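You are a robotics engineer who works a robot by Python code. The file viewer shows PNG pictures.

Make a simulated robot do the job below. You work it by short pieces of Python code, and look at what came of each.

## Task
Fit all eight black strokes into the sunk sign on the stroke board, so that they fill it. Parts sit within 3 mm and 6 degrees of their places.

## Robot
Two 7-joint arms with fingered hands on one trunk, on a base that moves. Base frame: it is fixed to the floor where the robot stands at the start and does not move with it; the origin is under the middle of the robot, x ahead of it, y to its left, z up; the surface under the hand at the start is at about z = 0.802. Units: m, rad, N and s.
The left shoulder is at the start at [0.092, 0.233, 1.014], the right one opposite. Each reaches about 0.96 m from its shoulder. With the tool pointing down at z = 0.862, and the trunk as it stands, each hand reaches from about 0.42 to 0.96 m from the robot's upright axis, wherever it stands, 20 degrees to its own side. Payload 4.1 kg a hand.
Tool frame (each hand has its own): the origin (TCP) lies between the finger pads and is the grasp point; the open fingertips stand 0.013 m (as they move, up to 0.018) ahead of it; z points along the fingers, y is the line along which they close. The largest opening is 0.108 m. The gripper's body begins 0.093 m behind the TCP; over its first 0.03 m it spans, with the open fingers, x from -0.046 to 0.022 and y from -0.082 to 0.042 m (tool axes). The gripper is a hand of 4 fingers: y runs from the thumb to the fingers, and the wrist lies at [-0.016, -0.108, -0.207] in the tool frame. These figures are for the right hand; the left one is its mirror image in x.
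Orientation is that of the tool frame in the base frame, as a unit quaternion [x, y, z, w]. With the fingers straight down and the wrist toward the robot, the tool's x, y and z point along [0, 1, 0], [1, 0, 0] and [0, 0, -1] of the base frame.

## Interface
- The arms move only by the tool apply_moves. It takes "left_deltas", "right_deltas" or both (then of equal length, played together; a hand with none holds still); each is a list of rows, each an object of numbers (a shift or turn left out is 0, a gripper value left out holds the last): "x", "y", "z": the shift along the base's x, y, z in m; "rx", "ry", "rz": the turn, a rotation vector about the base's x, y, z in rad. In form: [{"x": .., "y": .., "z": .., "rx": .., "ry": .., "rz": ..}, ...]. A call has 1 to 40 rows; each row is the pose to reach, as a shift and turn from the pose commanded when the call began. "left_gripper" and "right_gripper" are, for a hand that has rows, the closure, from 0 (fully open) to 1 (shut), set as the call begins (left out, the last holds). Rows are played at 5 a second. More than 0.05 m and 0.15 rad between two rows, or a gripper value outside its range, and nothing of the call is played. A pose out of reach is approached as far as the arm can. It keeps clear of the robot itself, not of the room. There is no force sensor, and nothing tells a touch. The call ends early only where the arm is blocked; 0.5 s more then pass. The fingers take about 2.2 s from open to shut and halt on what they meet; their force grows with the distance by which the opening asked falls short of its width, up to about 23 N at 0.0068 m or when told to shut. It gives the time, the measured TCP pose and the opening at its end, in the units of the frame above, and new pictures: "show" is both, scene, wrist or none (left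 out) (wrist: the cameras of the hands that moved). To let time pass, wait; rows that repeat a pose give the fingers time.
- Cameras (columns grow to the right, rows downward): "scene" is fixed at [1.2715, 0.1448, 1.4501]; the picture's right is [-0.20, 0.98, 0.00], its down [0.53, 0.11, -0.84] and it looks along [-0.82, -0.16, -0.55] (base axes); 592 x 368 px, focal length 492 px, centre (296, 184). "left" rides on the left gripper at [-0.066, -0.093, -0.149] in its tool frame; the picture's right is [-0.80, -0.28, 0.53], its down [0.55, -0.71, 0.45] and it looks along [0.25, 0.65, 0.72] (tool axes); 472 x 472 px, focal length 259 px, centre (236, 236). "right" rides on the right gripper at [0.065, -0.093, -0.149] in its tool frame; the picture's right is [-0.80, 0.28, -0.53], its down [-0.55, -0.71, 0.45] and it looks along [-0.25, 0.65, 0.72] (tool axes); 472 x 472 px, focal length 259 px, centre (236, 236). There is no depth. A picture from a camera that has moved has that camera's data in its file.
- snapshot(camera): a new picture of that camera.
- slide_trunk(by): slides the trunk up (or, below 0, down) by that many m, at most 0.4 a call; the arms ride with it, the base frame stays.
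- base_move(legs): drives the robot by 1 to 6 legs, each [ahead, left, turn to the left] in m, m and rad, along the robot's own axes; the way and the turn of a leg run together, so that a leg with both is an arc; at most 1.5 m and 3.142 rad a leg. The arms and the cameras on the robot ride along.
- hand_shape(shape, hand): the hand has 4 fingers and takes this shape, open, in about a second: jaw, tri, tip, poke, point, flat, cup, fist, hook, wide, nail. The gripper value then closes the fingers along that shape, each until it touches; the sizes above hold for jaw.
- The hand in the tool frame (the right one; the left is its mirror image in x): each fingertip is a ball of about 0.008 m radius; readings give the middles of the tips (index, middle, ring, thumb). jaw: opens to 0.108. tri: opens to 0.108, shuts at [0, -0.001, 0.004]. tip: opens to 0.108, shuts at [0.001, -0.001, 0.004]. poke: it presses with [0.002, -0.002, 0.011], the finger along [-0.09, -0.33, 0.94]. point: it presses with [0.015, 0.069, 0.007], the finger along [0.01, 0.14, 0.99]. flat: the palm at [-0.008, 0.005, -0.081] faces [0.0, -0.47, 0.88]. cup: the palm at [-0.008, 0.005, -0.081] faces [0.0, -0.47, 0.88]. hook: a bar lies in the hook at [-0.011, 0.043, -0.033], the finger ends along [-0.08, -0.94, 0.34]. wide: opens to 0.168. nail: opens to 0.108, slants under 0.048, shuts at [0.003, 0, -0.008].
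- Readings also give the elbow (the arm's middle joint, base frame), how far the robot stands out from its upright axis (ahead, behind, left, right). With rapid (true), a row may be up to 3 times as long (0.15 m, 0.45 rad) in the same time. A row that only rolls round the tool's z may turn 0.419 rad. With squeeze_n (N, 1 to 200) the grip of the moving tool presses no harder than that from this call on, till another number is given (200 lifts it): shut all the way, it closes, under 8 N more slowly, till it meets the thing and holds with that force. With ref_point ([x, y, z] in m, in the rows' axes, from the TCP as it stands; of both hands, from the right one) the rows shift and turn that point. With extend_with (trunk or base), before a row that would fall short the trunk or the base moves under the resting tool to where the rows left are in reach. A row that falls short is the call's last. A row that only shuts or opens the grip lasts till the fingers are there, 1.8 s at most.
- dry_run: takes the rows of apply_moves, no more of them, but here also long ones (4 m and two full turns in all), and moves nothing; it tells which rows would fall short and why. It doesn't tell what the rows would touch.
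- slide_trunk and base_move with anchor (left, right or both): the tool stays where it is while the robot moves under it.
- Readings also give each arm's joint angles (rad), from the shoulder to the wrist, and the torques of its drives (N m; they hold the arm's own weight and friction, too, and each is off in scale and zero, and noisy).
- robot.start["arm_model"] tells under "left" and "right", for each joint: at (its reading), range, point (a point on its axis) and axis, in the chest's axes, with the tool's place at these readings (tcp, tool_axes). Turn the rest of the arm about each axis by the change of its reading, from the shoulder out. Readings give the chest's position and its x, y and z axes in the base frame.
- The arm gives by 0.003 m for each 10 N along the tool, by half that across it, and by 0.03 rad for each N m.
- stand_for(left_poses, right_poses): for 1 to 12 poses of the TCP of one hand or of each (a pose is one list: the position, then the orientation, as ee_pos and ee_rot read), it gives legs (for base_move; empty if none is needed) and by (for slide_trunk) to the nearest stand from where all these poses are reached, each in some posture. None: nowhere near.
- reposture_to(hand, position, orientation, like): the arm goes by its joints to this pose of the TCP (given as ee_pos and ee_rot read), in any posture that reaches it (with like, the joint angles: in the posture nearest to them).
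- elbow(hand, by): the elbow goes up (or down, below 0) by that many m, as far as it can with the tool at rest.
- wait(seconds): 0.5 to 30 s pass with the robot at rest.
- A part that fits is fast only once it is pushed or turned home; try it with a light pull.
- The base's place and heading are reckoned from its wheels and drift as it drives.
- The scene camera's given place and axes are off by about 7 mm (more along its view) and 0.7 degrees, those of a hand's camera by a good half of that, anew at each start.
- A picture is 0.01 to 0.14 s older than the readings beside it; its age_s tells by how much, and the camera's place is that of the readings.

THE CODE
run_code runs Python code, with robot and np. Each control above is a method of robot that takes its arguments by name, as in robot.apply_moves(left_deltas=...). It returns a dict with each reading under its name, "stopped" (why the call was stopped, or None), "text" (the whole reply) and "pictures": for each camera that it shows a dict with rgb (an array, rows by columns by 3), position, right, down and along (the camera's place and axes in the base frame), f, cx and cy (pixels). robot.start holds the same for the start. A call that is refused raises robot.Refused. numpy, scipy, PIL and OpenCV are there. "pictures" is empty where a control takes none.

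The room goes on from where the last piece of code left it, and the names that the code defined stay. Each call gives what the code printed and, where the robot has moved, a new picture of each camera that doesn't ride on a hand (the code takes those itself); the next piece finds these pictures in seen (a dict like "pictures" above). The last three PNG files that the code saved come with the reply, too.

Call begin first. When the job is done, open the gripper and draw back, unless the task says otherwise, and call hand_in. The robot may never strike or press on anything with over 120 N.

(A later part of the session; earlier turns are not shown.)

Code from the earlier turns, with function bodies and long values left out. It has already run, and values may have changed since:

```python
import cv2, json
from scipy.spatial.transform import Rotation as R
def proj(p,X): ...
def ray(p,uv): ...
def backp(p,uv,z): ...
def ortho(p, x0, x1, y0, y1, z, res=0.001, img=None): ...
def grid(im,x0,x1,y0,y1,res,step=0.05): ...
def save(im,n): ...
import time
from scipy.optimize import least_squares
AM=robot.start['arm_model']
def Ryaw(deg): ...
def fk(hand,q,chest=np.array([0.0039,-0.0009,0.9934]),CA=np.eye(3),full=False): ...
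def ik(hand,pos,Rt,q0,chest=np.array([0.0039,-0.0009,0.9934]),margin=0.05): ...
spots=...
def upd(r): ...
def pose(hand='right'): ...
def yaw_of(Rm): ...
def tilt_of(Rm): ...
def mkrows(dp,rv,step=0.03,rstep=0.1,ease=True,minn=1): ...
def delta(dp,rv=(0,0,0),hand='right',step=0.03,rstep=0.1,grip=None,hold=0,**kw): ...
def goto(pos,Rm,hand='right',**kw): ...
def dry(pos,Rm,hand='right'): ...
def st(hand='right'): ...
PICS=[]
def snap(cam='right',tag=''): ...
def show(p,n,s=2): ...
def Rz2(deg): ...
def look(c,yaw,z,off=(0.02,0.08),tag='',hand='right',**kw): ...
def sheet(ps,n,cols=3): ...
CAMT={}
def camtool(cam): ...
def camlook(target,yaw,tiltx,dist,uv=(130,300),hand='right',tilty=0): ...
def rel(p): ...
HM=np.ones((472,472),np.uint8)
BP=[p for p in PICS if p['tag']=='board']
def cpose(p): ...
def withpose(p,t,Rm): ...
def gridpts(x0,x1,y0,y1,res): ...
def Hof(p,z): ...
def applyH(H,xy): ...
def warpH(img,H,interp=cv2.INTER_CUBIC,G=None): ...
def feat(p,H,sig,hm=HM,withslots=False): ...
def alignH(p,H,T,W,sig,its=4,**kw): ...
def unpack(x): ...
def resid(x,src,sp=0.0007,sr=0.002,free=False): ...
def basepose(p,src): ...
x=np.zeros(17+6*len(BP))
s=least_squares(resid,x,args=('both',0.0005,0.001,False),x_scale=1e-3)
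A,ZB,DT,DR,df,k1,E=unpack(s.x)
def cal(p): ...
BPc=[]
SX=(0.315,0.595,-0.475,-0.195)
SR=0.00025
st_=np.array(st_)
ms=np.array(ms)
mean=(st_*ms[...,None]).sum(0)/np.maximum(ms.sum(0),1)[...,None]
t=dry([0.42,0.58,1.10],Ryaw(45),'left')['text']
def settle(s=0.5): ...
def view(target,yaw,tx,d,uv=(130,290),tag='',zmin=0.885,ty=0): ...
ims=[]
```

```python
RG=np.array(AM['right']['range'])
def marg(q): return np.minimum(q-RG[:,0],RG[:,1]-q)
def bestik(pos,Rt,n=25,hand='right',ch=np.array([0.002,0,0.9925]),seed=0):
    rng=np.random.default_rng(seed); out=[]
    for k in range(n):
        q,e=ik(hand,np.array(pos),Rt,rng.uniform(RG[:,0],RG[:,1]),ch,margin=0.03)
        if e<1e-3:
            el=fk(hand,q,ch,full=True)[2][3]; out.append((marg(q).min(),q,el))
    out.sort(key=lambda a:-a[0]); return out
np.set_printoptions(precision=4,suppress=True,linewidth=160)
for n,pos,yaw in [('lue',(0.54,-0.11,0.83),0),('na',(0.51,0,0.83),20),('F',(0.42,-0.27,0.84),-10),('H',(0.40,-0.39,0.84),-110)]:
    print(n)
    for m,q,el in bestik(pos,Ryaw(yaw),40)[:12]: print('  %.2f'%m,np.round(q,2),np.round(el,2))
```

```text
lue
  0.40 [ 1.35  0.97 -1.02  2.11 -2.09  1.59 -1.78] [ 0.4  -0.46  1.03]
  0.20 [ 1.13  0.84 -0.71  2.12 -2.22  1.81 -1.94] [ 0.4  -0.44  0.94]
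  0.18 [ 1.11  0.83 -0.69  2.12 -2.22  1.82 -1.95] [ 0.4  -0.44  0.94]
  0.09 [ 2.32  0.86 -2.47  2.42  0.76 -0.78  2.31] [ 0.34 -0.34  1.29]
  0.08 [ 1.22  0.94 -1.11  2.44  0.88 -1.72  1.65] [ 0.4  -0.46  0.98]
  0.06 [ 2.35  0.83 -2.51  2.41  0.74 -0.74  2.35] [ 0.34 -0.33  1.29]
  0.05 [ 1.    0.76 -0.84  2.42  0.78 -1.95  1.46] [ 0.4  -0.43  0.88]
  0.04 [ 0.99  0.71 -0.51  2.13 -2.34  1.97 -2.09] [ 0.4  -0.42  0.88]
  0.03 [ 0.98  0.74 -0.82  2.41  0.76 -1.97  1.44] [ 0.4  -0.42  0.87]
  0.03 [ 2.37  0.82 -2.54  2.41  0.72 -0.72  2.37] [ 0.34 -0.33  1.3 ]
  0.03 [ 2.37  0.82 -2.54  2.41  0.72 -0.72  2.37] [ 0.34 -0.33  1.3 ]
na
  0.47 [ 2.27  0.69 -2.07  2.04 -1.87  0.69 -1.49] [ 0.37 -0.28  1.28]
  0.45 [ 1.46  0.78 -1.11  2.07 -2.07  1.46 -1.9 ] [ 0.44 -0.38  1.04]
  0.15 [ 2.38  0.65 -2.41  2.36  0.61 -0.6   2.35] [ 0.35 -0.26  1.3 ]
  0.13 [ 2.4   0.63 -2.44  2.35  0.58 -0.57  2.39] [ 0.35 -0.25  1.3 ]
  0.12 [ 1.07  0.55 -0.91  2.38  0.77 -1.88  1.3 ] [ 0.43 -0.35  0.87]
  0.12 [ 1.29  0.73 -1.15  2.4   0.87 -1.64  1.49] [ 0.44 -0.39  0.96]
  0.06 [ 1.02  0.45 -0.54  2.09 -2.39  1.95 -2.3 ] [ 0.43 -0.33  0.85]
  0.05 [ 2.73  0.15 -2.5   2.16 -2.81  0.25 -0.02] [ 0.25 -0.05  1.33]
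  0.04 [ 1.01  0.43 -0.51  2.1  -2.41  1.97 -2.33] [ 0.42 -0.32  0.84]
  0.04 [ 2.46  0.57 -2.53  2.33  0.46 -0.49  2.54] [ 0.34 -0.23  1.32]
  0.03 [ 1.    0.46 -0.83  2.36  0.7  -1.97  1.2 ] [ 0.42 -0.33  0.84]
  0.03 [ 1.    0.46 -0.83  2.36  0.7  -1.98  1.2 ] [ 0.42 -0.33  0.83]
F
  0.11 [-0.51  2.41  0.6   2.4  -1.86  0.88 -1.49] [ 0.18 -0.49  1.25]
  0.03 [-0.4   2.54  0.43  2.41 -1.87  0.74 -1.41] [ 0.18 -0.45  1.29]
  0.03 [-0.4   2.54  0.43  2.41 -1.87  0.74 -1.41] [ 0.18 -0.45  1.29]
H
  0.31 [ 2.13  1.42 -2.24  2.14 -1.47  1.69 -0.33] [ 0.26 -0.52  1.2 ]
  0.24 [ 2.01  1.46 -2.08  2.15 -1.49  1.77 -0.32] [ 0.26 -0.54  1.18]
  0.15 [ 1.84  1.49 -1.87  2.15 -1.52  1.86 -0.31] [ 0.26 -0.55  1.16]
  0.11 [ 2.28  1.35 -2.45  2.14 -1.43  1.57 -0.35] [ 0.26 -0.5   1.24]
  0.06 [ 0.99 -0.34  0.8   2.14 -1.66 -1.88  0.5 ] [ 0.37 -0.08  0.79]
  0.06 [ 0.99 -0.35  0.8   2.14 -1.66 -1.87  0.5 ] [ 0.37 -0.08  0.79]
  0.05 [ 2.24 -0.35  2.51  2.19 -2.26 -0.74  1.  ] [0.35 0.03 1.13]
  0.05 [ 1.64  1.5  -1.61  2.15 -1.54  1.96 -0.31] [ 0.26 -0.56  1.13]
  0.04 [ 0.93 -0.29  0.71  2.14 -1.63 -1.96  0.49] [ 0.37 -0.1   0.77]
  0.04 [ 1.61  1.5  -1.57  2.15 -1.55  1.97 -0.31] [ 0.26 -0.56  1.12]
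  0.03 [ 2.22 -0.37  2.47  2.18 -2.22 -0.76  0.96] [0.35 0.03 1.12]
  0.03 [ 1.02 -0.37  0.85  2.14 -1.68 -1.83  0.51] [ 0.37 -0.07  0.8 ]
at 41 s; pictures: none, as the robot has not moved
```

```python
p=ims[1]
def crop(p,u0,v0,w,h,s): return cv2.resize(p['rgb'][v0:v0+h,u0:u0+w],None,fx=s,fy=s,interpolation=cv2.INTER_CUBIC)
save(np.hstack([crop(p,0,30,70,80,8),crop(p,155,110,70,80,8)]),'a.png')
def famik(pos,Rt,ch):
    best=(-1,None)
    for q0_ in ([1.35,0.97,-1.02,2.11,-2.0,1.5,-1.78],[2.1,1.0,-2.0,2.1,-1.7,1.2,-1.0],[1.8,1.2,-1.5,1.9,-1.7,1.4,-1.2]):
        for mg in (0.45,0.35,0.25,0.15,0.05):
            if mg<=best[0]: break
            q,e=ik('right',np.array(pos),Rt,q0_,ch,margin=mg)
            if e<1e-3: best=(mg,q); break
    return best
t0=time.time()
yaws=list(range(-150,61,30))
for bx,by,dz in [(0,0,0),(-0.12,0,0),(-0.12,0,0.12),(-0.12,0.08,0.0),(-0.12,0.08,0.12)]:
    print('base',bx,by,dz,yaws)
    ch=np.array([0.002+bx,by,0.9925+dz])
    for n,s in spots.items():
        print('  %5s'%n,' '.join('%5.2f'%famik([s[0],s[1],0.835],Ryaw(y),ch)[0] for y in yaws))
    print(time.time()-t0)
    if time.time()-t0>100: break
```

```text
base 0 0 0 [-150, -120, -90, -60, -30, 0, 30, 60]
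    dot  0.45  0.45  0.25  0.15 -1.00 -1.00 -1.00  0.05
     le  0.45  0.45  0.45  0.45  0.45  0.35  0.25  0.25
    lue  0.35  0.35  0.45  0.45  0.45  0.35  0.45 -1.00
     na  0.35  0.35  0.45  0.45  0.45  0.45  0.45  0.15
   hook -1.00 -1.00 -1.00  0.35  0.45  0.45  0.45 -1.00
   zhuo -1.00 -1.00 -1.00 -1.00  0.15  0.35  0.45  0.25
     nu -1.00 -1.00 -1.00 -1.00 -1.00  0.05  0.25 -1.00
     ce -1.00 -1.00  0.05  0.45  0.45  0.45  0.15 -1.00
     B1  0.25  0.25  0.35  0.45  0.45  0.45 -1.00 -1.00
     B2  0.35  0.25  0.05 -1.00 -1.00 -1.00 -1.00 -1.00
     B3  0.25  0.25  0.15  0.05  0.05  0.15 -1.00 -1.00
     B4  0.35  0.35  0.35  0.25  0.05  0.05  0.25 -1.00
54.64696002006531
base -0.12 0 0 [-150, -120, -90, -60, -30, 0, 30, 60]
    dot  0.35  0.35  0.45  0.45  0.25  0.25  0.25 -1.00
     le  0.35  0.35  0.45  0.45  0.45  0.45  0.45  0.45
    lue  0.05  0.15  0.35  0.45  0.45  0.45  0.35 -1.00
     na  0.05  0.15  0.35  0.45  0.45  0.45  0.45 -1.00
   hook -1.00 -1.00 -1.00 -1.00  0.35  0.45  0.15 -1.00
   zhuo -1.00 -1.00 -1.00 -1.00 -1.00  0.25  0.35 -1.00
     nu -1.00 -1.00 -1.00 -1.00 -1.00 -1.00 -1.00 -1.00
     ce -1.00 -1.00 -1.00 -1.00 -1.00  0.35 -1.00 -1.00
     B1  0.15  0.25  0.45  0.45  0.45  0.45 -1.00 -1.00
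     B2  0.25  0.35  0.35  0.25  0.15  0.15  0.05 -1.00
     B3  0.25  0.25  0.35  0.35  0.35  0.45 -1.00 -1.00
     B4  0.25  0.35  0.35  0.45  0.45  0.45  0.05 -1.00
114.92596745491028
at 41 s; pictures: a.png
```

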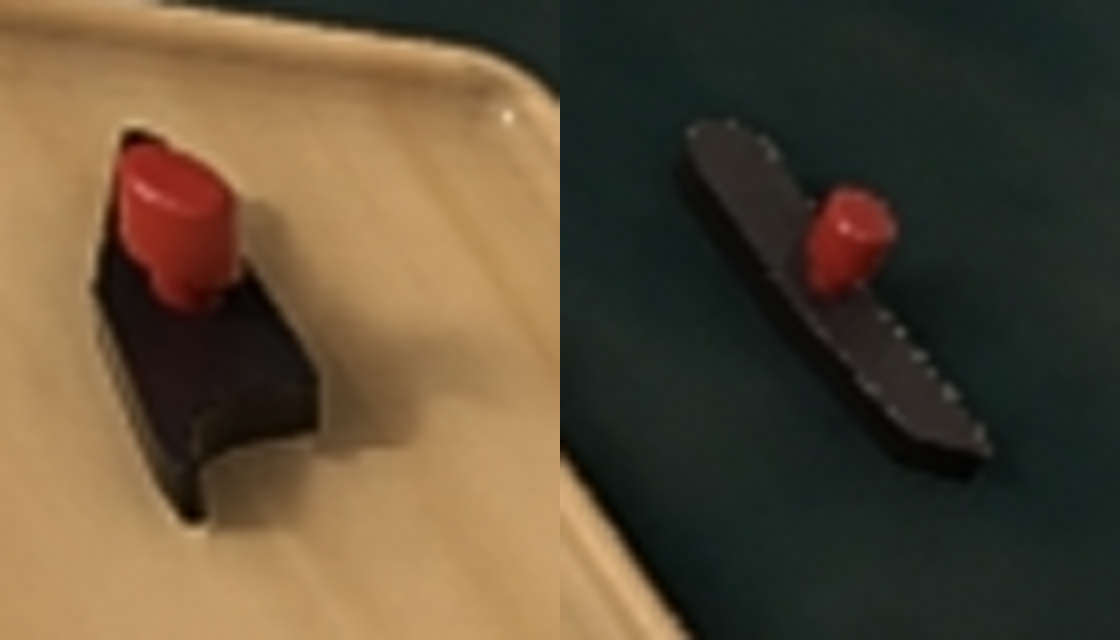

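```python
delta([0,-0.03,0.15]); st()
CH=np.array([0.002,0,0.9925])
pos=np.array([0.56,-0.17,1.05]); Rt=Ryaw(0)
m,q=famik(pos,Rt,CH); print(m,q)
r=upd(robot.reposture_to(hand='right',position=pos.tolist(),orientation=R.from_matrix(Rt).as_quat().tolist(),like=q.tolist())); st()
```

```text
t 43.2 right [ 0.5489 -0.1963  1.0618] yaw 10.07 tilt 0.23 w 0.0142 q [-0.723, 2.452, 1.168, 1.698, -1.21, 1.096, -2.52] elb [0.2192, -0.4758, 1.2476] chest [0.0026, -0.0005, 0.9947]
0.45 [ 1.807   1.2236 -1.1149  1.8208 -1.6299  1.5569 -2.1251]
t 48.3 right [ 0.5604 -0.1703  1.0506] yaw 0.08 tilt 0.00 w 0.0142 q [1.787, 1.222, -1.07, 1.833, -1.641, 1.583, -2.121] elb [0.3375, -0.484, 1.1686] chest [0.0031, -0.0005, 0.9947]
at 48 s; pictures: scene
```

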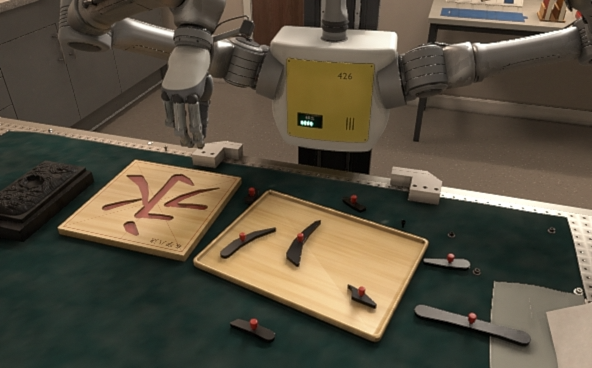

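```python
def bigsheet(ims,n='a.png',cols=3,s=1.25): sheet([cv2.resize(p['rgb'],None,fx=s,fy=s,interpolation=cv2.INTER_CUBIC) for p in ims if p],n,cols)
ims=[]
ims.append(view([0.54,-0.11,0.81],-40,15,0.27,tag='lue'))
ims.append(view([0.54,-0.11,0.81],-90,0,0.27,tag='lue'))
ims.append(view([0.51,0.0,0.81],-80,0,0.27,tag='na'))
ims.append(view([0.51,0.0,0.81],-30,10,0.27,tag='na'))
ims.append(view([0.51,0.0,0.81],20,0,0.27,tag='na'))
ims.append(view([0.75,-0.03,0.81],0,10,0.26,tag='ce'))
bigsheet(ims)
```

```text
t 51.1 right [ 0.5213 -0.1699  0.9095] yaw -40.13 tilt 15.11 w 0.0142 q [1.662, 1.114, -1.237, 1.927, -1.614, 1.752, -1.304] elb [0.3758, -0.4693, 1.1271] chest [0.0037, 0.0003, 0.9951]
t 54.2 right [ 0.4822 -0.107   0.9146] yaw -90.00 tilt 0.11 w 0.0142 q [2.154, 0.735, -1.855, 1.789, -1.173, 1.777, -0.328] elb [0.3926, -0.3023, 1.2477] chest [0.0036, 0.0024, 0.9933]
t 56.4 right [ 0.4552 -0.0082  0.9126] yaw -80.02 tilt 0.00 w 0.0142 q [2.196, 0.513, -1.765, 1.714, -1.133, 1.766, -0.33] elb [0.4005, -0.2106, 1.2473] chest [0.0032, 0.0036, 0.9923]
t 59.5 right [ 0.4949 -0.0571  0.9133] yaw -30.03 tilt 9.88 w 0.0142 q [2.066, 0.867, -1.632, 1.944, -1.497, 1.487, -1.173] elb [0.3883, -0.3559, 1.2329] chest [0.0027, 0.0025, 0.9945]
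t 62.6 right [ 0.5284 -0.0537  0.9106] yaw 20.36 tilt 0.23 w 0.0142 q [1.953, 1.052, -1.564, 2.037, -1.712, 1.061, -1.983] elb [0.3691, -0.4233, 1.2036] chest [0.003, 0.0021, 0.9941]
t 65.7 right [ 0.7672 -0.0888  0.9029] yaw -0.49 tilt 10.23 w 0.0142 q [1.801, 0.716, -1.588, 1.012, -1.478, 1.197, -2.449] elb [0.4453, -0.3268, 1.1321] chest [0.0039, 0.0021, 0.9928]
at 66 s; pictures: scene, a.png
```

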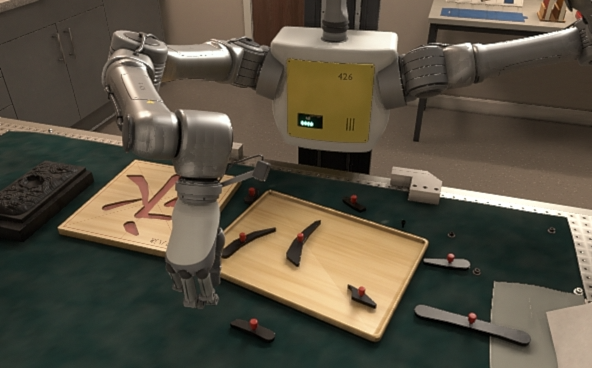

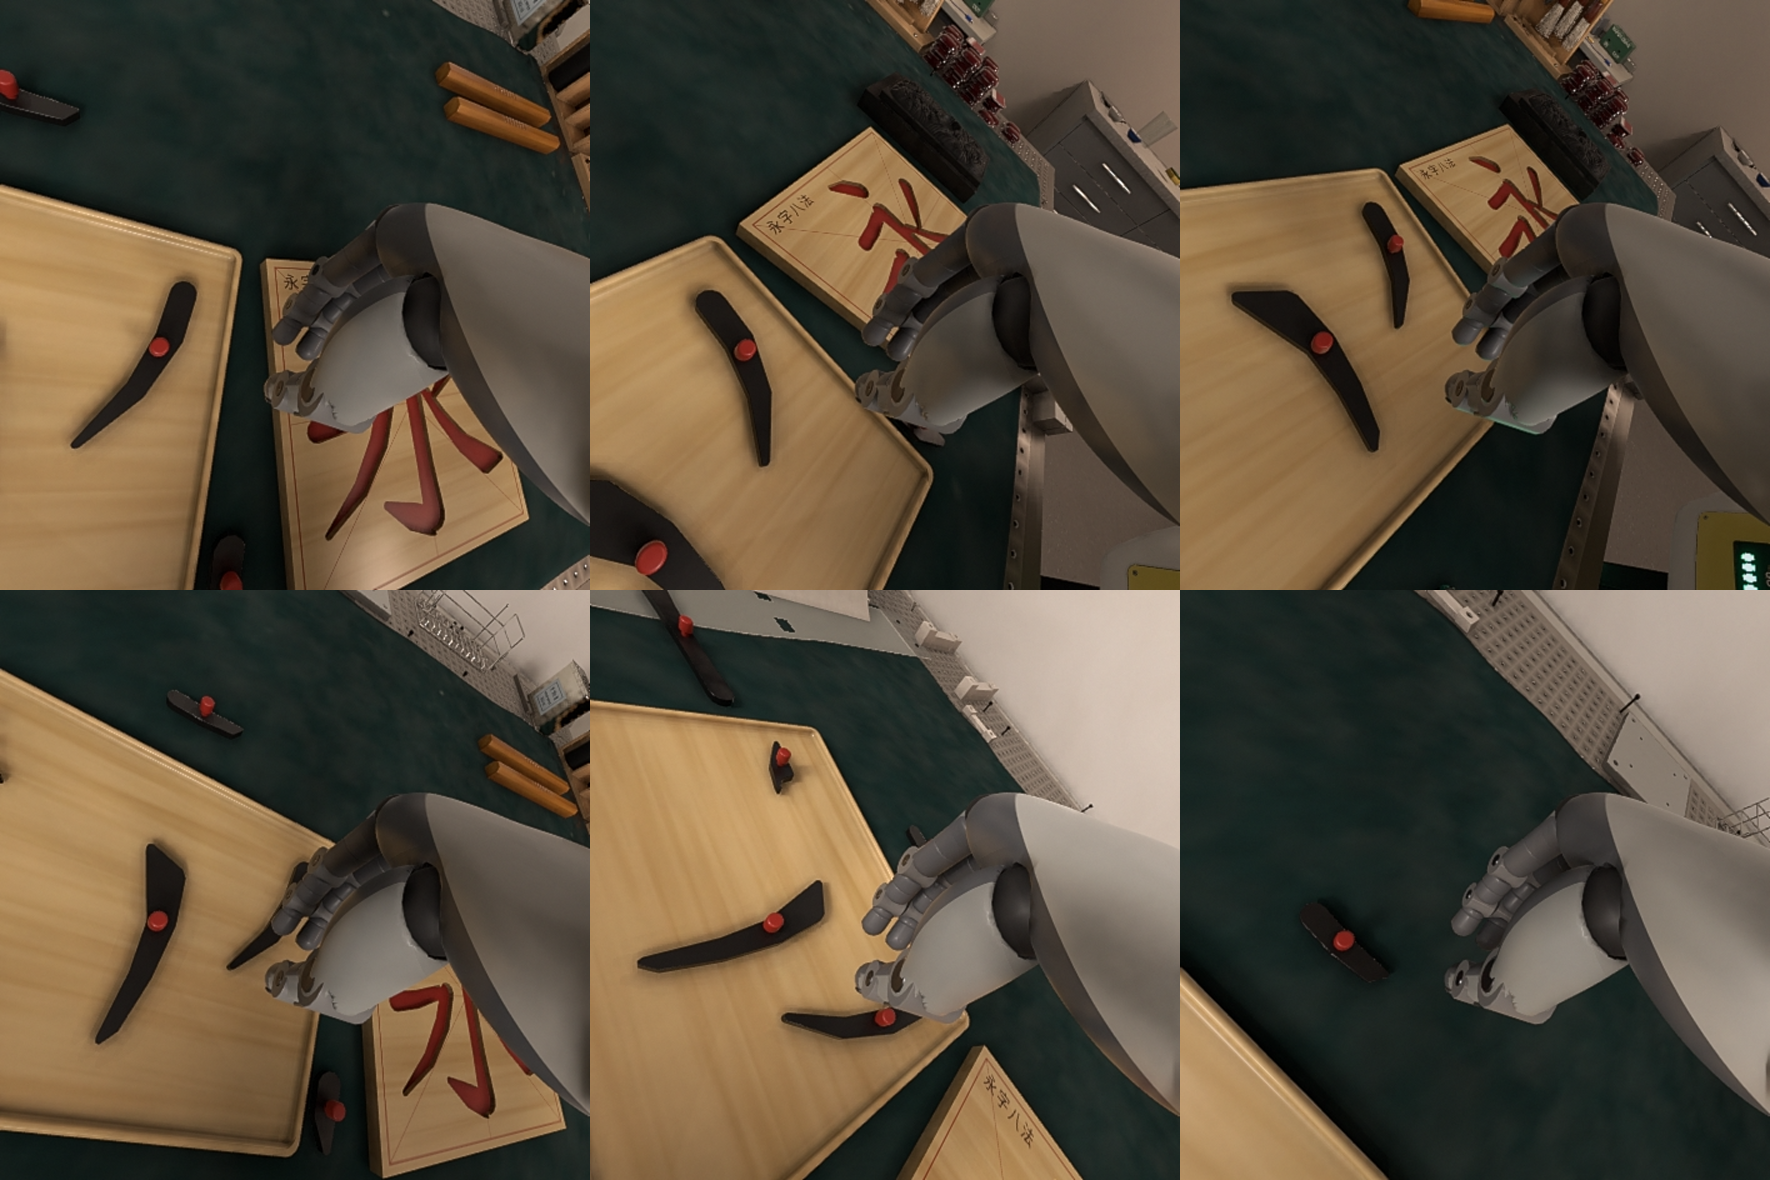

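```python
ims=[]
ims.append(view([0.75,-0.03,0.81],-50,0,0.26,tag='ce'))
ims.append(view([0.645,0.137,0.81],-40,0,0.26,tag='hook'))
ims.append(view([0.645,0.137,0.81],20,10,0.26,tag='hook'))
ims.append(view([0.665,0.32,0.81],25,0,0.27,uv=(110,230),tag='nu'))
ims.append(view([0.665,0.32,0.81],0,0,0.27,uv=(110,230),tag='nu'))
ims.append(view([0.52,0.30,0.81],20,8,0.26,tag='zhuo'))
bigsheet(ims)
```

```text
t 68.9 right [ 0.7057 -0.0655  0.9043] yaw -49.87 tilt 0.32 w 0.0142 q [2.002, 0.583, -1.796, 1.201, -1.597, 1.539, -1.33] elb [0.4333, -0.2588, 1.1908] chest [0.0024, 0.0015, 0.9929]
t 71.6 right [0.6093 0.0904 0.9033] yaw -39.79 tilt 0.26 w 0.0142 q [2.093, 0.351, -1.693, 1.278, -1.553, 1.59, -1.178] elb [0.4258, -0.1588, 1.2007] chest [0.0046, 0.0024, 0.9933]
t 75.0 right [0.6809 0.0889 0.9038] yaw 20.03 tilt 10.13 w 0.0142 q [1.861, 0.503, -1.506, 1.114, -1.478, 1.176, -2.466] elb [0.4567, -0.2413, 1.139] chest [0.004, 0.0024, 0.991]
t 77.3 right [0.6781 0.212  0.8939] yaw 24.91 tilt 0.51 w 0.0142 q [1.904, 0.274, -1.503, 0.984, -1.595, 1.035, -2.382] elb [0.449, -0.1577, 1.13] chest [0.0039, 0.0028, 0.991]
t 79.6 right [0.6281 0.2165 0.8954] yaw 0.00 tilt 0.41 w 0.0142 q [2.047, 0.206, -1.595, 1.089, -1.653, 1.257, -1.784] elb [0.4252, -0.1154, 1.168] chest [0.0037, 0.003, 0.991]
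t 81.7 right [0.5549 0.2506 0.9032] yaw 19.75 tilt 7.48 w 0.0142 q [2.023, 0.216, -1.48, 1.169, -1.546, 1.216, -2.065] elb [0.4271, -0.1204, 1.1638] chest [0.0041, 0.0013, 0.9925]
at 82 s; pictures: scene, a.png
```

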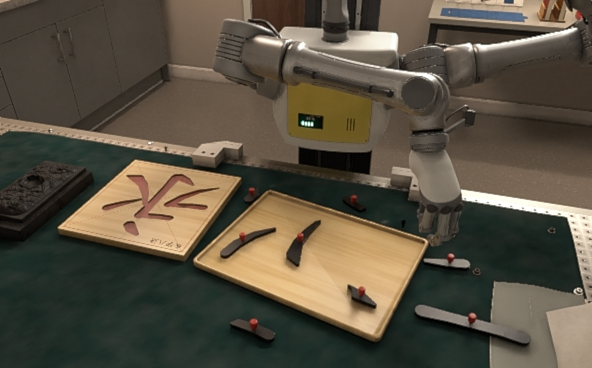

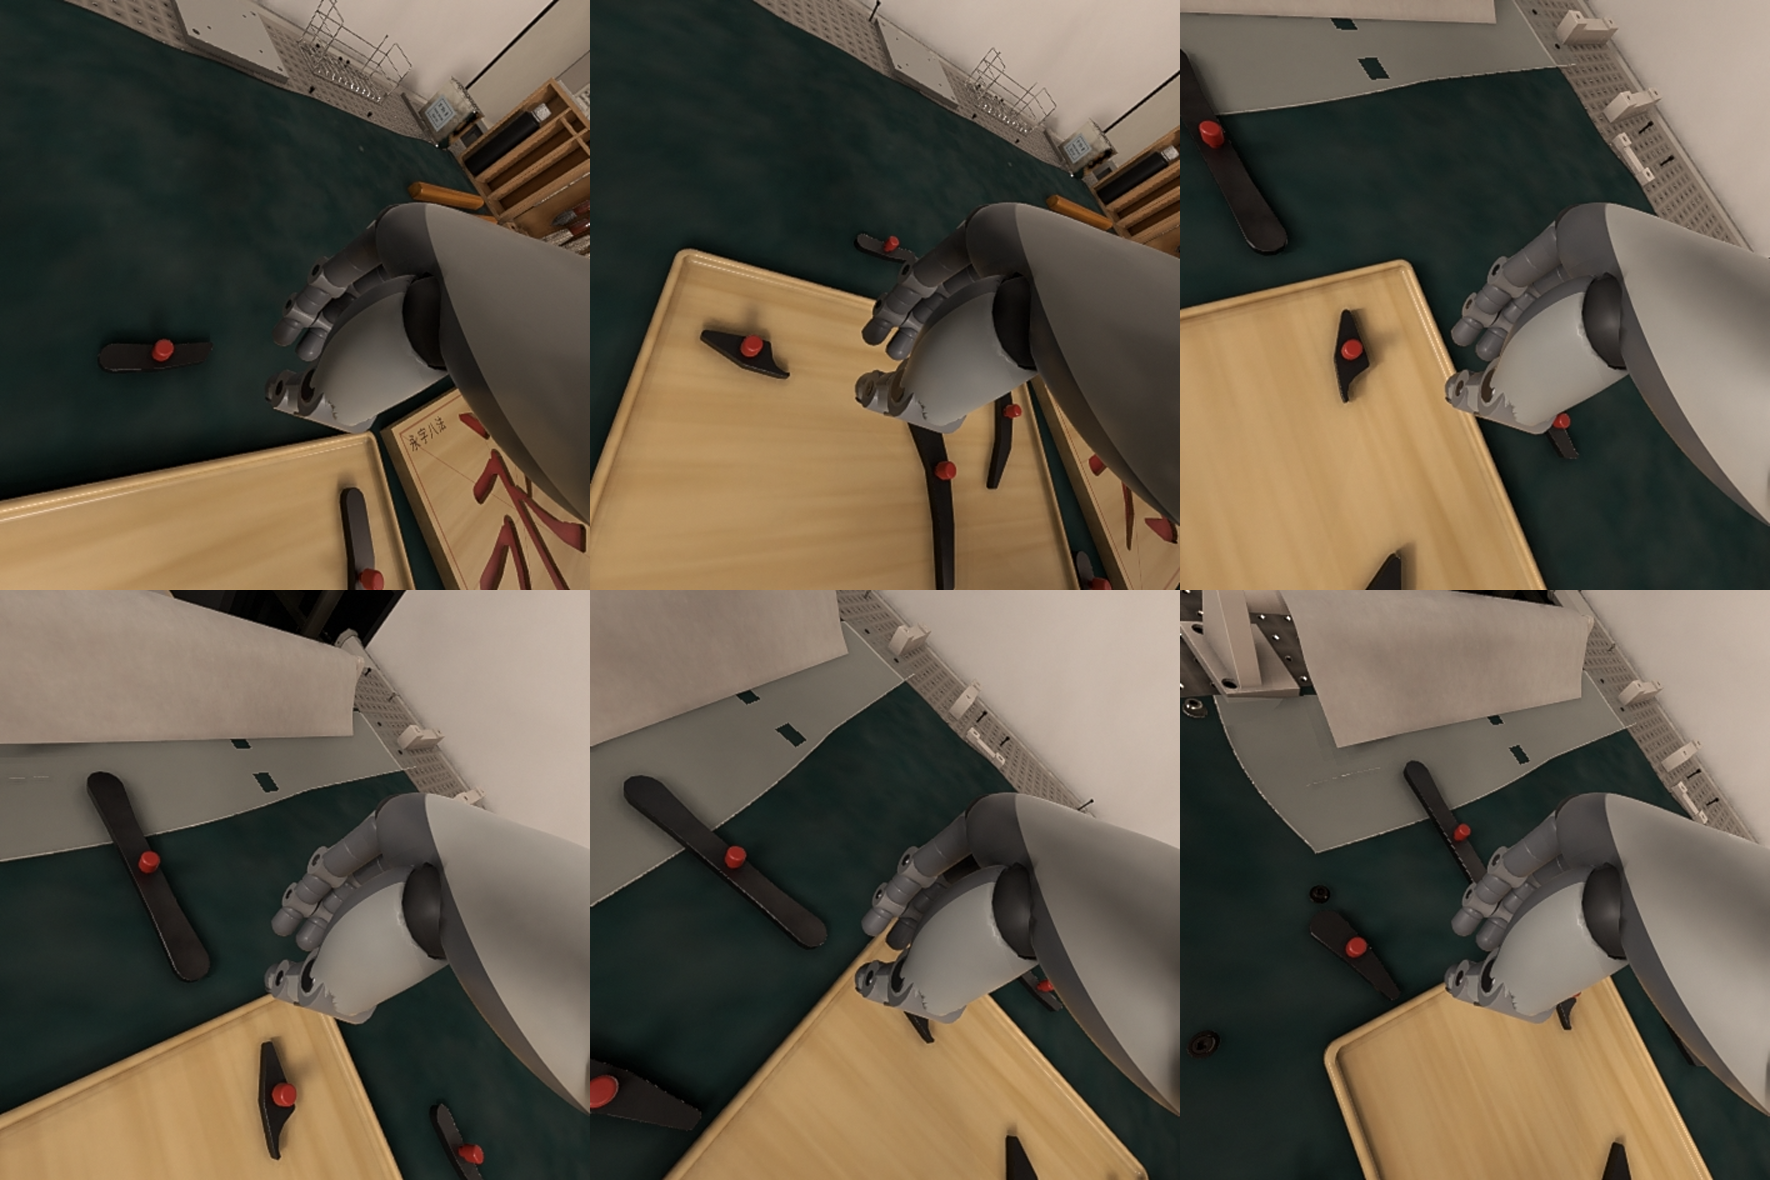

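```python
ims=[]
ims.append(view([0.52,0.30,0.81],-10,0,0.26,tag='zhuo'))
ims.append(view([0.36,0.09,0.81],-20,15,0.27,tag='le'))
ims.append(view([0.36,0.09,0.81],-70,10,0.27,tag='le'))
ims.append(view([0.37,-0.14,0.81],-90,15,0.27,tag='dot'))
ims.append(view([0.37,-0.14,0.81],-120,0,0.27,tag='dot'))
bigsheet(ims)
```

```text
t 84.0 right [0.5092 0.2433 0.9036] yaw -9.66 tilt 0.34 w 0.0142 q [2.201, 0.138, -1.583, 1.281, -1.559, 1.412, -1.381] elb [0.3892, -0.0742, 1.2079] chest [0.0029, 0.0037, 0.9936]
t 87.1 right [0.3638 0.0292 0.9126] yaw -20.12 tilt 14.76 w 0.0142 q [2.15, 0.661, -1.496, 2.093, -1.353, 1.452, -0.962] elb [0.3986, -0.2688, 1.2512] chest [0.0026, 0.0016, 0.9945]
t 90.2 right [0.3112 0.0554 0.9111] yaw -70.11 tilt 10.28 w 0.0142 q [2.318, 0.431, -1.609, 1.974, -0.979, 1.525, -0.127] elb [0.3668, -0.1681, 1.2817] chest [0.0026, 0.0022, 0.9932]
t 93.2 right [ 0.3137 -0.1664  0.9081] yaw -89.88 tilt 14.82 w 0.0142 q [2.224, 1.103, -1.768, 2.419, -1.068, 1.52, -0.035] elb [0.3199, -0.4215, 1.2635] chest [0.0025, 0.0019, 0.9923]
t 95.5 right [ 0.3223 -0.1079  0.9157] yaw -120.02 tilt 0.11 w 0.0142 q [2.258, 0.764, -1.894, 2.138, -0.754, 1.581, 0.36] elb [0.3676, -0.303, 1.2764] chest [0.0029, 0.002, 0.9939]
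at 96 s; pictures: scene, a.png
```

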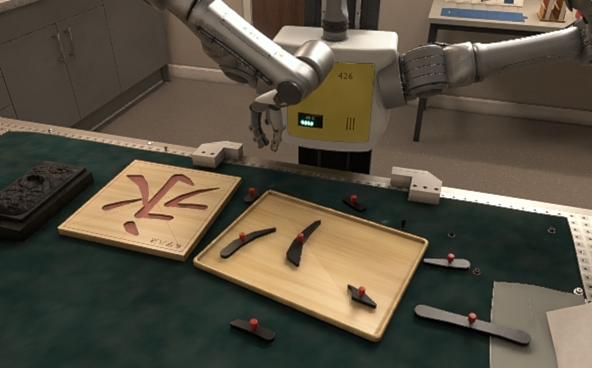

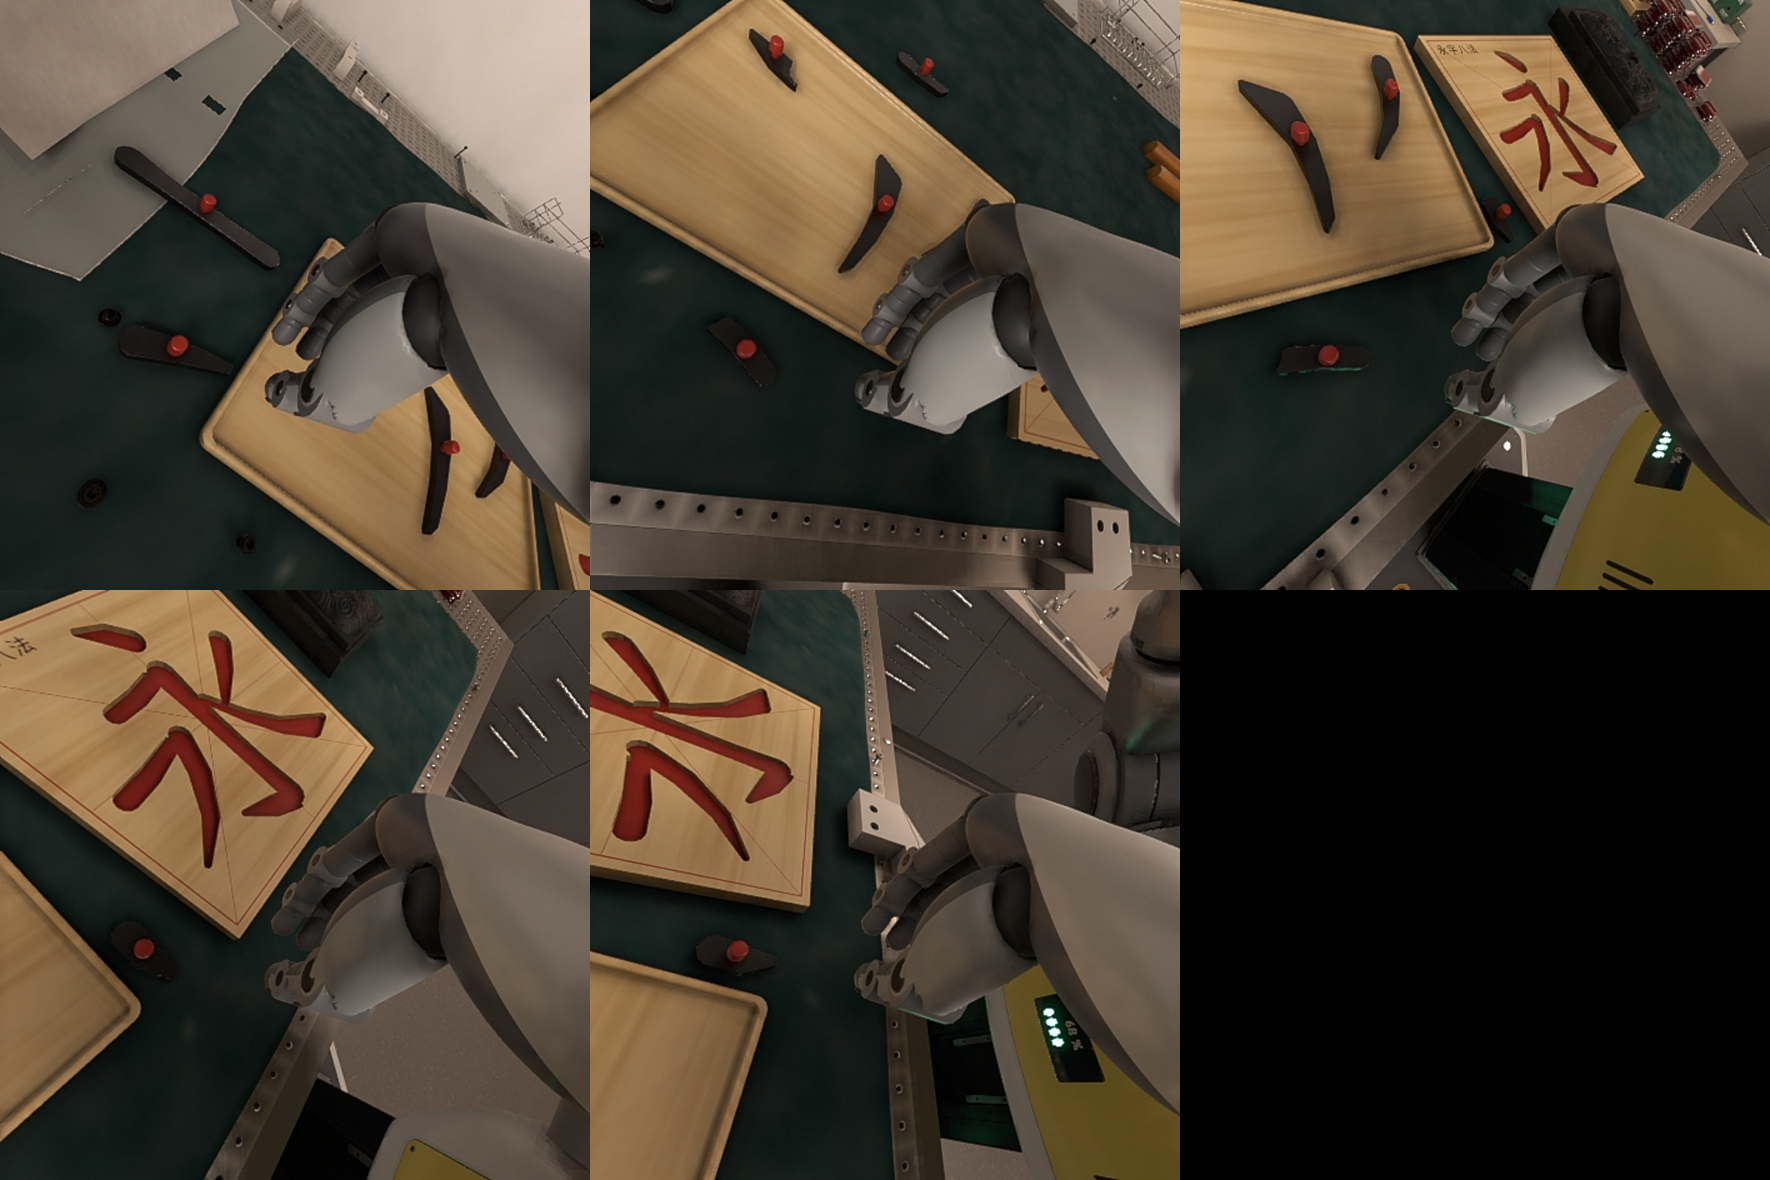

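```python
def redness(rgb):
    f=rgb.astype(np.float32); return (f[...,0]-1.0*f[...,1]-0*f[...,2])/(f[...,0]+f[...,1]+25)
def knobmask(rgb):
    f=rgb.astype(np.float32); return ((f[...,0]>2.0*f[...,1])&(f[...,0]>55)).astype(np.uint8)
def blob(p,X,rad=14):
    uv=proj(p,X); dep=(np.array(X)-p['position'])@p['along']
    if dep<0.05 or not(8<uv[0]<464 and 8<uv[1]<464): return None
    m=cv2.morphologyEx(knobmask(p['rgb']),cv2.MORPH_CLOSE,np.ones((3,3)))
    n,lab,stt,cen=cv2.connectedComponentsWithStats(m)
    best=None
    for k in range(1,n):
        d=np.linalg.norm(cen[k]+0.5-uv); ex=(0.013*259/dep)**2
        if d<rad and 0.5*ex<stt[k,4]<2.5*ex and (best is None or d<best[0]): best=(d,k)
    if best is None: return None
    k=best[1]; x,y,w,h,_=stt[k]
    if x<2 or y<2 or x+w>470 or y+h>470 or HM[y:y+h,x:x+w].min()==0: return None
    return cen[k]+0.5,lab==k
def triang(ps,uvs):
    Am=np.zeros((3,3));b=np.zeros(3)
    for p,uv in zip(ps,uvs):
        d=ray(p,uv); d/=np.linalg.norm(d); M=np.eye(3)-np.outer(d,d); Am+=M; b+=M@p['position']
    return np.linalg.solve(Am,b)
K0={'dot':(0.372,-0.14,0.82),'le':(0.365,0.092,0.82),'lue':(0.543,-0.113,0.825),'na':(0.518,0.0,0.825),'hook':(0.648,0.137,0.825),'zhuo':(0.522,0.3,0.82),'nu':(0.67,0.322,0.82),'ce':(0.752,-0.032,0.82)}
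SURV=[cal(p) for p in PICS if p['cam']=='right' and p['tag'] in K0]
KN={};KOBS={}
for n,X in K0.items():
    for it in range(2):
        o=[(p,blob(p,X)) for p in SURV]; o=[(p,b) for p,b in o if b is not None]
        X=triang([p for p,b in o],[b[0] for p,b in o])
    KN[n]=X;KOBS[n]=o
    print(n,X,len(o),np.round([np.linalg.norm(proj(p,X)-b[0]) for p,b in o],1))
tiles=[]
for n in ['hook','na','nu']:
    for p,b in KOBS[n][:8]:
        u,v=b[0].astype(int); im=np.pad(p['rgb'],((20,20),(20,20),(0,0)))[v:v+40,u:u+40]; tiles.append(cv2.resize(im,None,fx=5,fy=5,interpolation=cv2.INTER_CUBIC))
sheet(tiles,'a.png',8)
```

```text
dot [ 0.3824 -0.1358  0.8224] 4 [0.7 0.4 0.3 0.2]
le [0.3684 0.0976 0.8266] 2 [0.2 0.2]
lue [ 0.5485 -0.1079  0.8283] 5 [0.7 0.6 1.5 0.6 0.9]
na [0.5288 0.0058 0.8285] 8 [1.4 1.6 0.8 0.4 0.4 0.4 0.8 0.7]
hook [0.6515 0.1386 0.8279] 6 [1.5 0.5 1.5 1.1 1.6 1. ]
zhuo [0.5288 0.2964 0.8229] 2 [0.8 0.7]
nu [0.6737 0.3221 0.8227] 6 [0.9 1.  1.  0.6 0.5 0.6]
ce [ 0.7543 -0.0275  0.8215] 6 [1.1 0.6 0.7 1.7 0.8 0.8]
at 96 s; pictures: a.png
```

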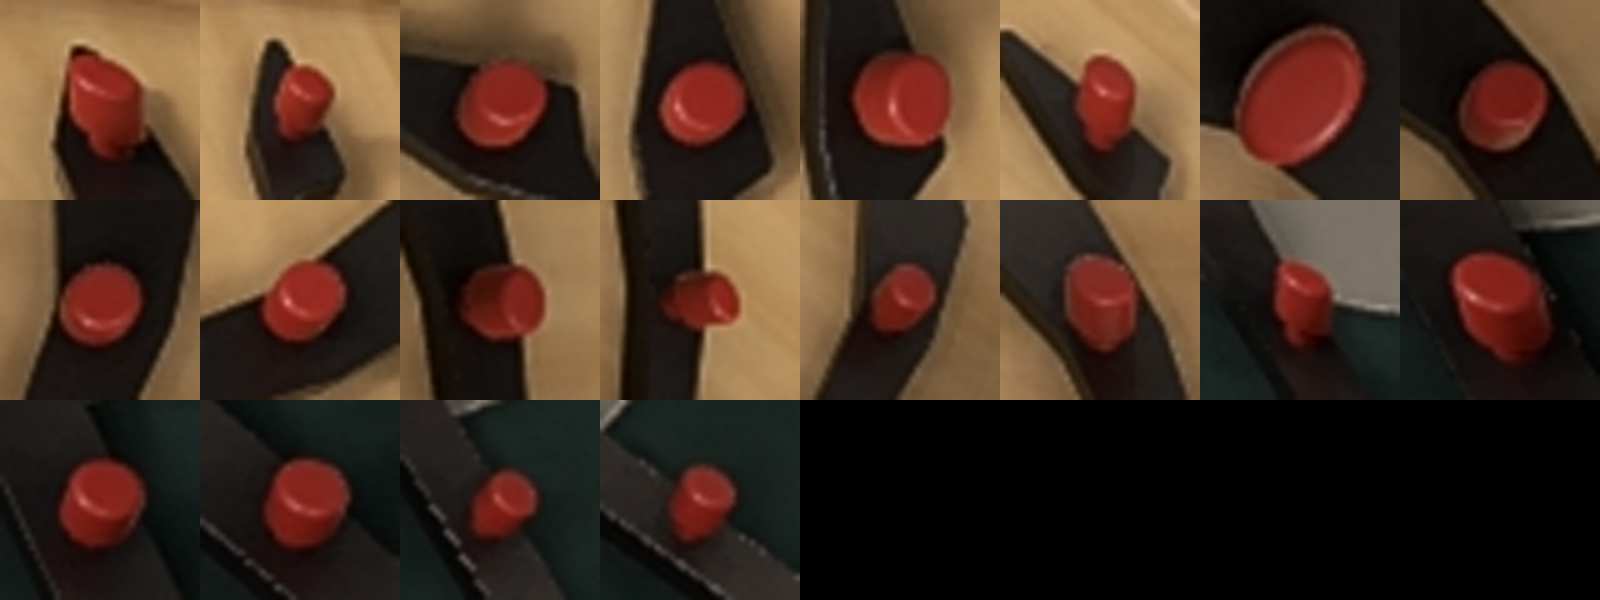

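```python
TH=np.linspace(0,2*np.pi,40,endpoint=False)
def circ(c,r,z): return np.stack([c[0]+r*np.cos(TH),c[1]+r*np.sin(TH),np.full_like(TH,z)],1)
from scipy.spatial import ConvexHull
def hull_sd(pts,Q):
    eq=ConvexHull(pts).equations; return (Q@eq[:,:2].T+eq[:,2]).max(1)
def knob_sd(p,c,zt,dims,Q):
    r,h,rn,hn=dims
    a=hull_sd(proj(p,np.r_[circ(c,r,zt),circ(c,r,zt-h)]),Q); b=hull_sd(proj(p,np.r_[circ(c,rn,zt-h),circ(c,rn,zt-h-hn)]),Q)
    return np.minimum(a,b)
from skimage import measure
```

```text
Traceback (most recent call last):
  File "code22", line 11, in <module>
    from skimage import measure
ModuleNotFoundError: No module named 'skimage'
at 96 s; pictures: none, as the robot has not moved
```

```python
def redsoft(rgb):
    f=rgb.astype(np.float32); return f[...,0]-1.55*f[...,1]
def knob_edge(p,cen,W=20,s=6):
    u,v=np.round(cen).astype(int); im=np.pad(redsoft(p['rgb']),W)[v:v+2*W,u:u+2*W]
    big=cv2.resize(im,None,fx=s,fy=s,interpolation=cv2.INTER_CUBIC)
    inner=np.median(big[big>30]); m=(big>0.42*inner).astype(np.uint8)
    cs,_=cv2.findContours(m,cv2.RETR_EXTERNAL,cv2.CHAIN_APPROX_NONE); c=max(cs,key=cv2.contourArea)[:,0].astype(float)
    return ((c+0.5)/s+[u-W,v-W])[::3]
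KE={n:[(p,knob_edge(p,b[0])) for p,b in KOBS[n]] for n in KOBS}
names=list(KE)
def rk(x):
    dims=x[:4]; out=[];k=4+3*len(names)
    for i,n in enumerate(names):
        c=x[4+3*i:7+3*i]
        for p,Q in KE[n]:
            out.append(knob_sd(p,c,c[2],dims,Q+x[k:k+2]*1000)/0.3*np.sqrt(20/len(Q))); out.append(x[k:k+2]*1000/0.6); k+=2
    return np.concatenate(out)
x=np.r_[0.0065,0.012,0.0035,0.005,np.concatenate([KN[n]+[0,0,0.006] for n in names]),np.zeros(2*sum(len(v) for v in KE.values()))]
s=least_squares(rk,x,x_scale=1e-3,diff_step=None,loss='soft_l1',max_nfev=15)
DIMS=s.x[:4]; print(DIMS)
KT={n:s.x[4+3*i:7+3*i] for i,n in enumerate(names)}
for n in KT: print(n,KT[n])
```

```text
[0.006  0.0098 0.0038 0.0054]
dot [ 0.3815 -0.1375  0.8225]
le [0.3687 0.0967 0.8247]
lue [ 0.5481 -0.1078  0.8345]
na [0.5287 0.0051 0.8328]
hook [0.6511 0.1386 0.8346]
zhuo [0.5265 0.2971 0.8343]
nu [0.6724 0.3213 0.83  ]
ce [ 0.7539 -0.0272  0.8281]
at 96 s; pictures: none, as the robot has not moved
```

```python
intray=['lue','na','hook']
def rk2(x):
    dims=x[:4]; out=[];k=6+2*len(names)
    for i,n in enumerate(names):
        c=x[6+2*i:8+2*i]; zt=x[4] if n in intray else x[5]
        for p,Q in KE[n]:
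            out.append(knob_sd(p,c,zt,dims,Q+x[k:k+2]*1000)/0.3*np.sqrt(20/len(Q))); out.append(x[k:k+2]*1000/0.6); k+=2
    return np.concatenate(out)
x=np.r_[DIMS,0.834,0.828,np.concatenate([KN[n][:2] for n in names]),np.zeros(2*sum(len(v) for v in KE.values()))]
s=least_squares(rk2,x,x_scale=1e-3,loss='soft_l1',max_nfev=25)
DIMS=s.x[:4]; ZTT,ZTM=s.x[4:6]; print(DIMS,ZTT,ZTM,s.cost,s.status)
KT={n:np.r_[s.x[6+2*i:8+2*i],ZTT if n in intray else ZTM] for i,n in enumerate(names)}
k=6+2*len(names); PV={}
for n in names:
    print(n,KT[n]); PV[n]=[]
    for p,Q in KE[n]:
        q=dict(p); q['cx']=p['cx']-s.x[k]*1000; q['cy']=p['cy']-s.x[k+1]*1000; PV[n].append(q); print('   ',p['i'],p['tag'],np.round(s.x[k:k+2]*1000,1),end=''); k+=2
    print()
def po(p,n,z,W=0.1,res=0.0005,img=None):
    c=KT[n]; return ortho(p,c[0]-W,c[0]+W-1e-9,c[1]-W,c[1]+W-1e-9,z,res,img)
sheet([po(p,n,KT[n][2]-0.016) for n in ['lue','na'] for p in PV[n]],'a.png',4)
```

```text
[0.006  0.0099 0.0038 0.0053] 0.8337300923352347 0.8282600834996019 532.2643022908619 0
dot [ 0.3825 -0.1357  0.8283]
    20 na [1.3 0.6]    31 le [ 0.8 -0.3]    32 dot [-0.2  0.1]    33 dot [-0.1 -0.1]
le [0.3684 0.0971 0.8283]
    30 le [0.2 0.6]    31 le [-0.1 -0.1]
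lue [ 0.5483 -0.108   0.8337]
    16 lue [ 1.2 -0.1]    17 lue [0.2 0.5]    18 lue [-1.3  0.5]    19 na [-0.2  0.5]    31 le [ 0.8 -0.2]
na [0.5286 0.0052 0.8337]
    18 lue [-0.4 -1. ]    19 na [-0.6  0.7]    20 na [0.3 0.7]    21 na [0.2 0.1]    24 hook [ 0.2 -0.5]    29 zhuo [0.2 0.3]    30 le [1.1 0.7]    31 le [ 1.  -0.4]
hook [0.6515 0.1387 0.8337]
    16 lue [ 1.2 -0.2]    21 na [-0.  -0.4]    24 hook [-1.7 -0.5]    25 hook [-0.8 -0.2]    26 nu [-0.7  0.9]    30 le [0.7 0.4]
zhuo [0.5279 0.2965 0.8283]
    28 zhuo [-0.6  1.2]    29 zhuo [-0.4 -0.4]
nu [0.6731 0.322  0.8283]
    21 na [ 0.2 -0.5]    25 hook [-0.1  0.6]    26 nu [-0.7  0.8]    27 nu [ 0.  -0.6]    28 zhuo [-0.6  0.5]    29 zhuo [-0.6 -0.1]
ce [ 0.7539 -0.0272  0.8283]
    16 lue [ 0.7 -0.6]    20 na [-0.4 -0.2]    22 ce [-0.2  0.1]    23 ce [-1.2  0. ]    26 nu [0.1 0.5]    30 le [ 0.6 -0.1]
at 96 s; pictures: a.png
```

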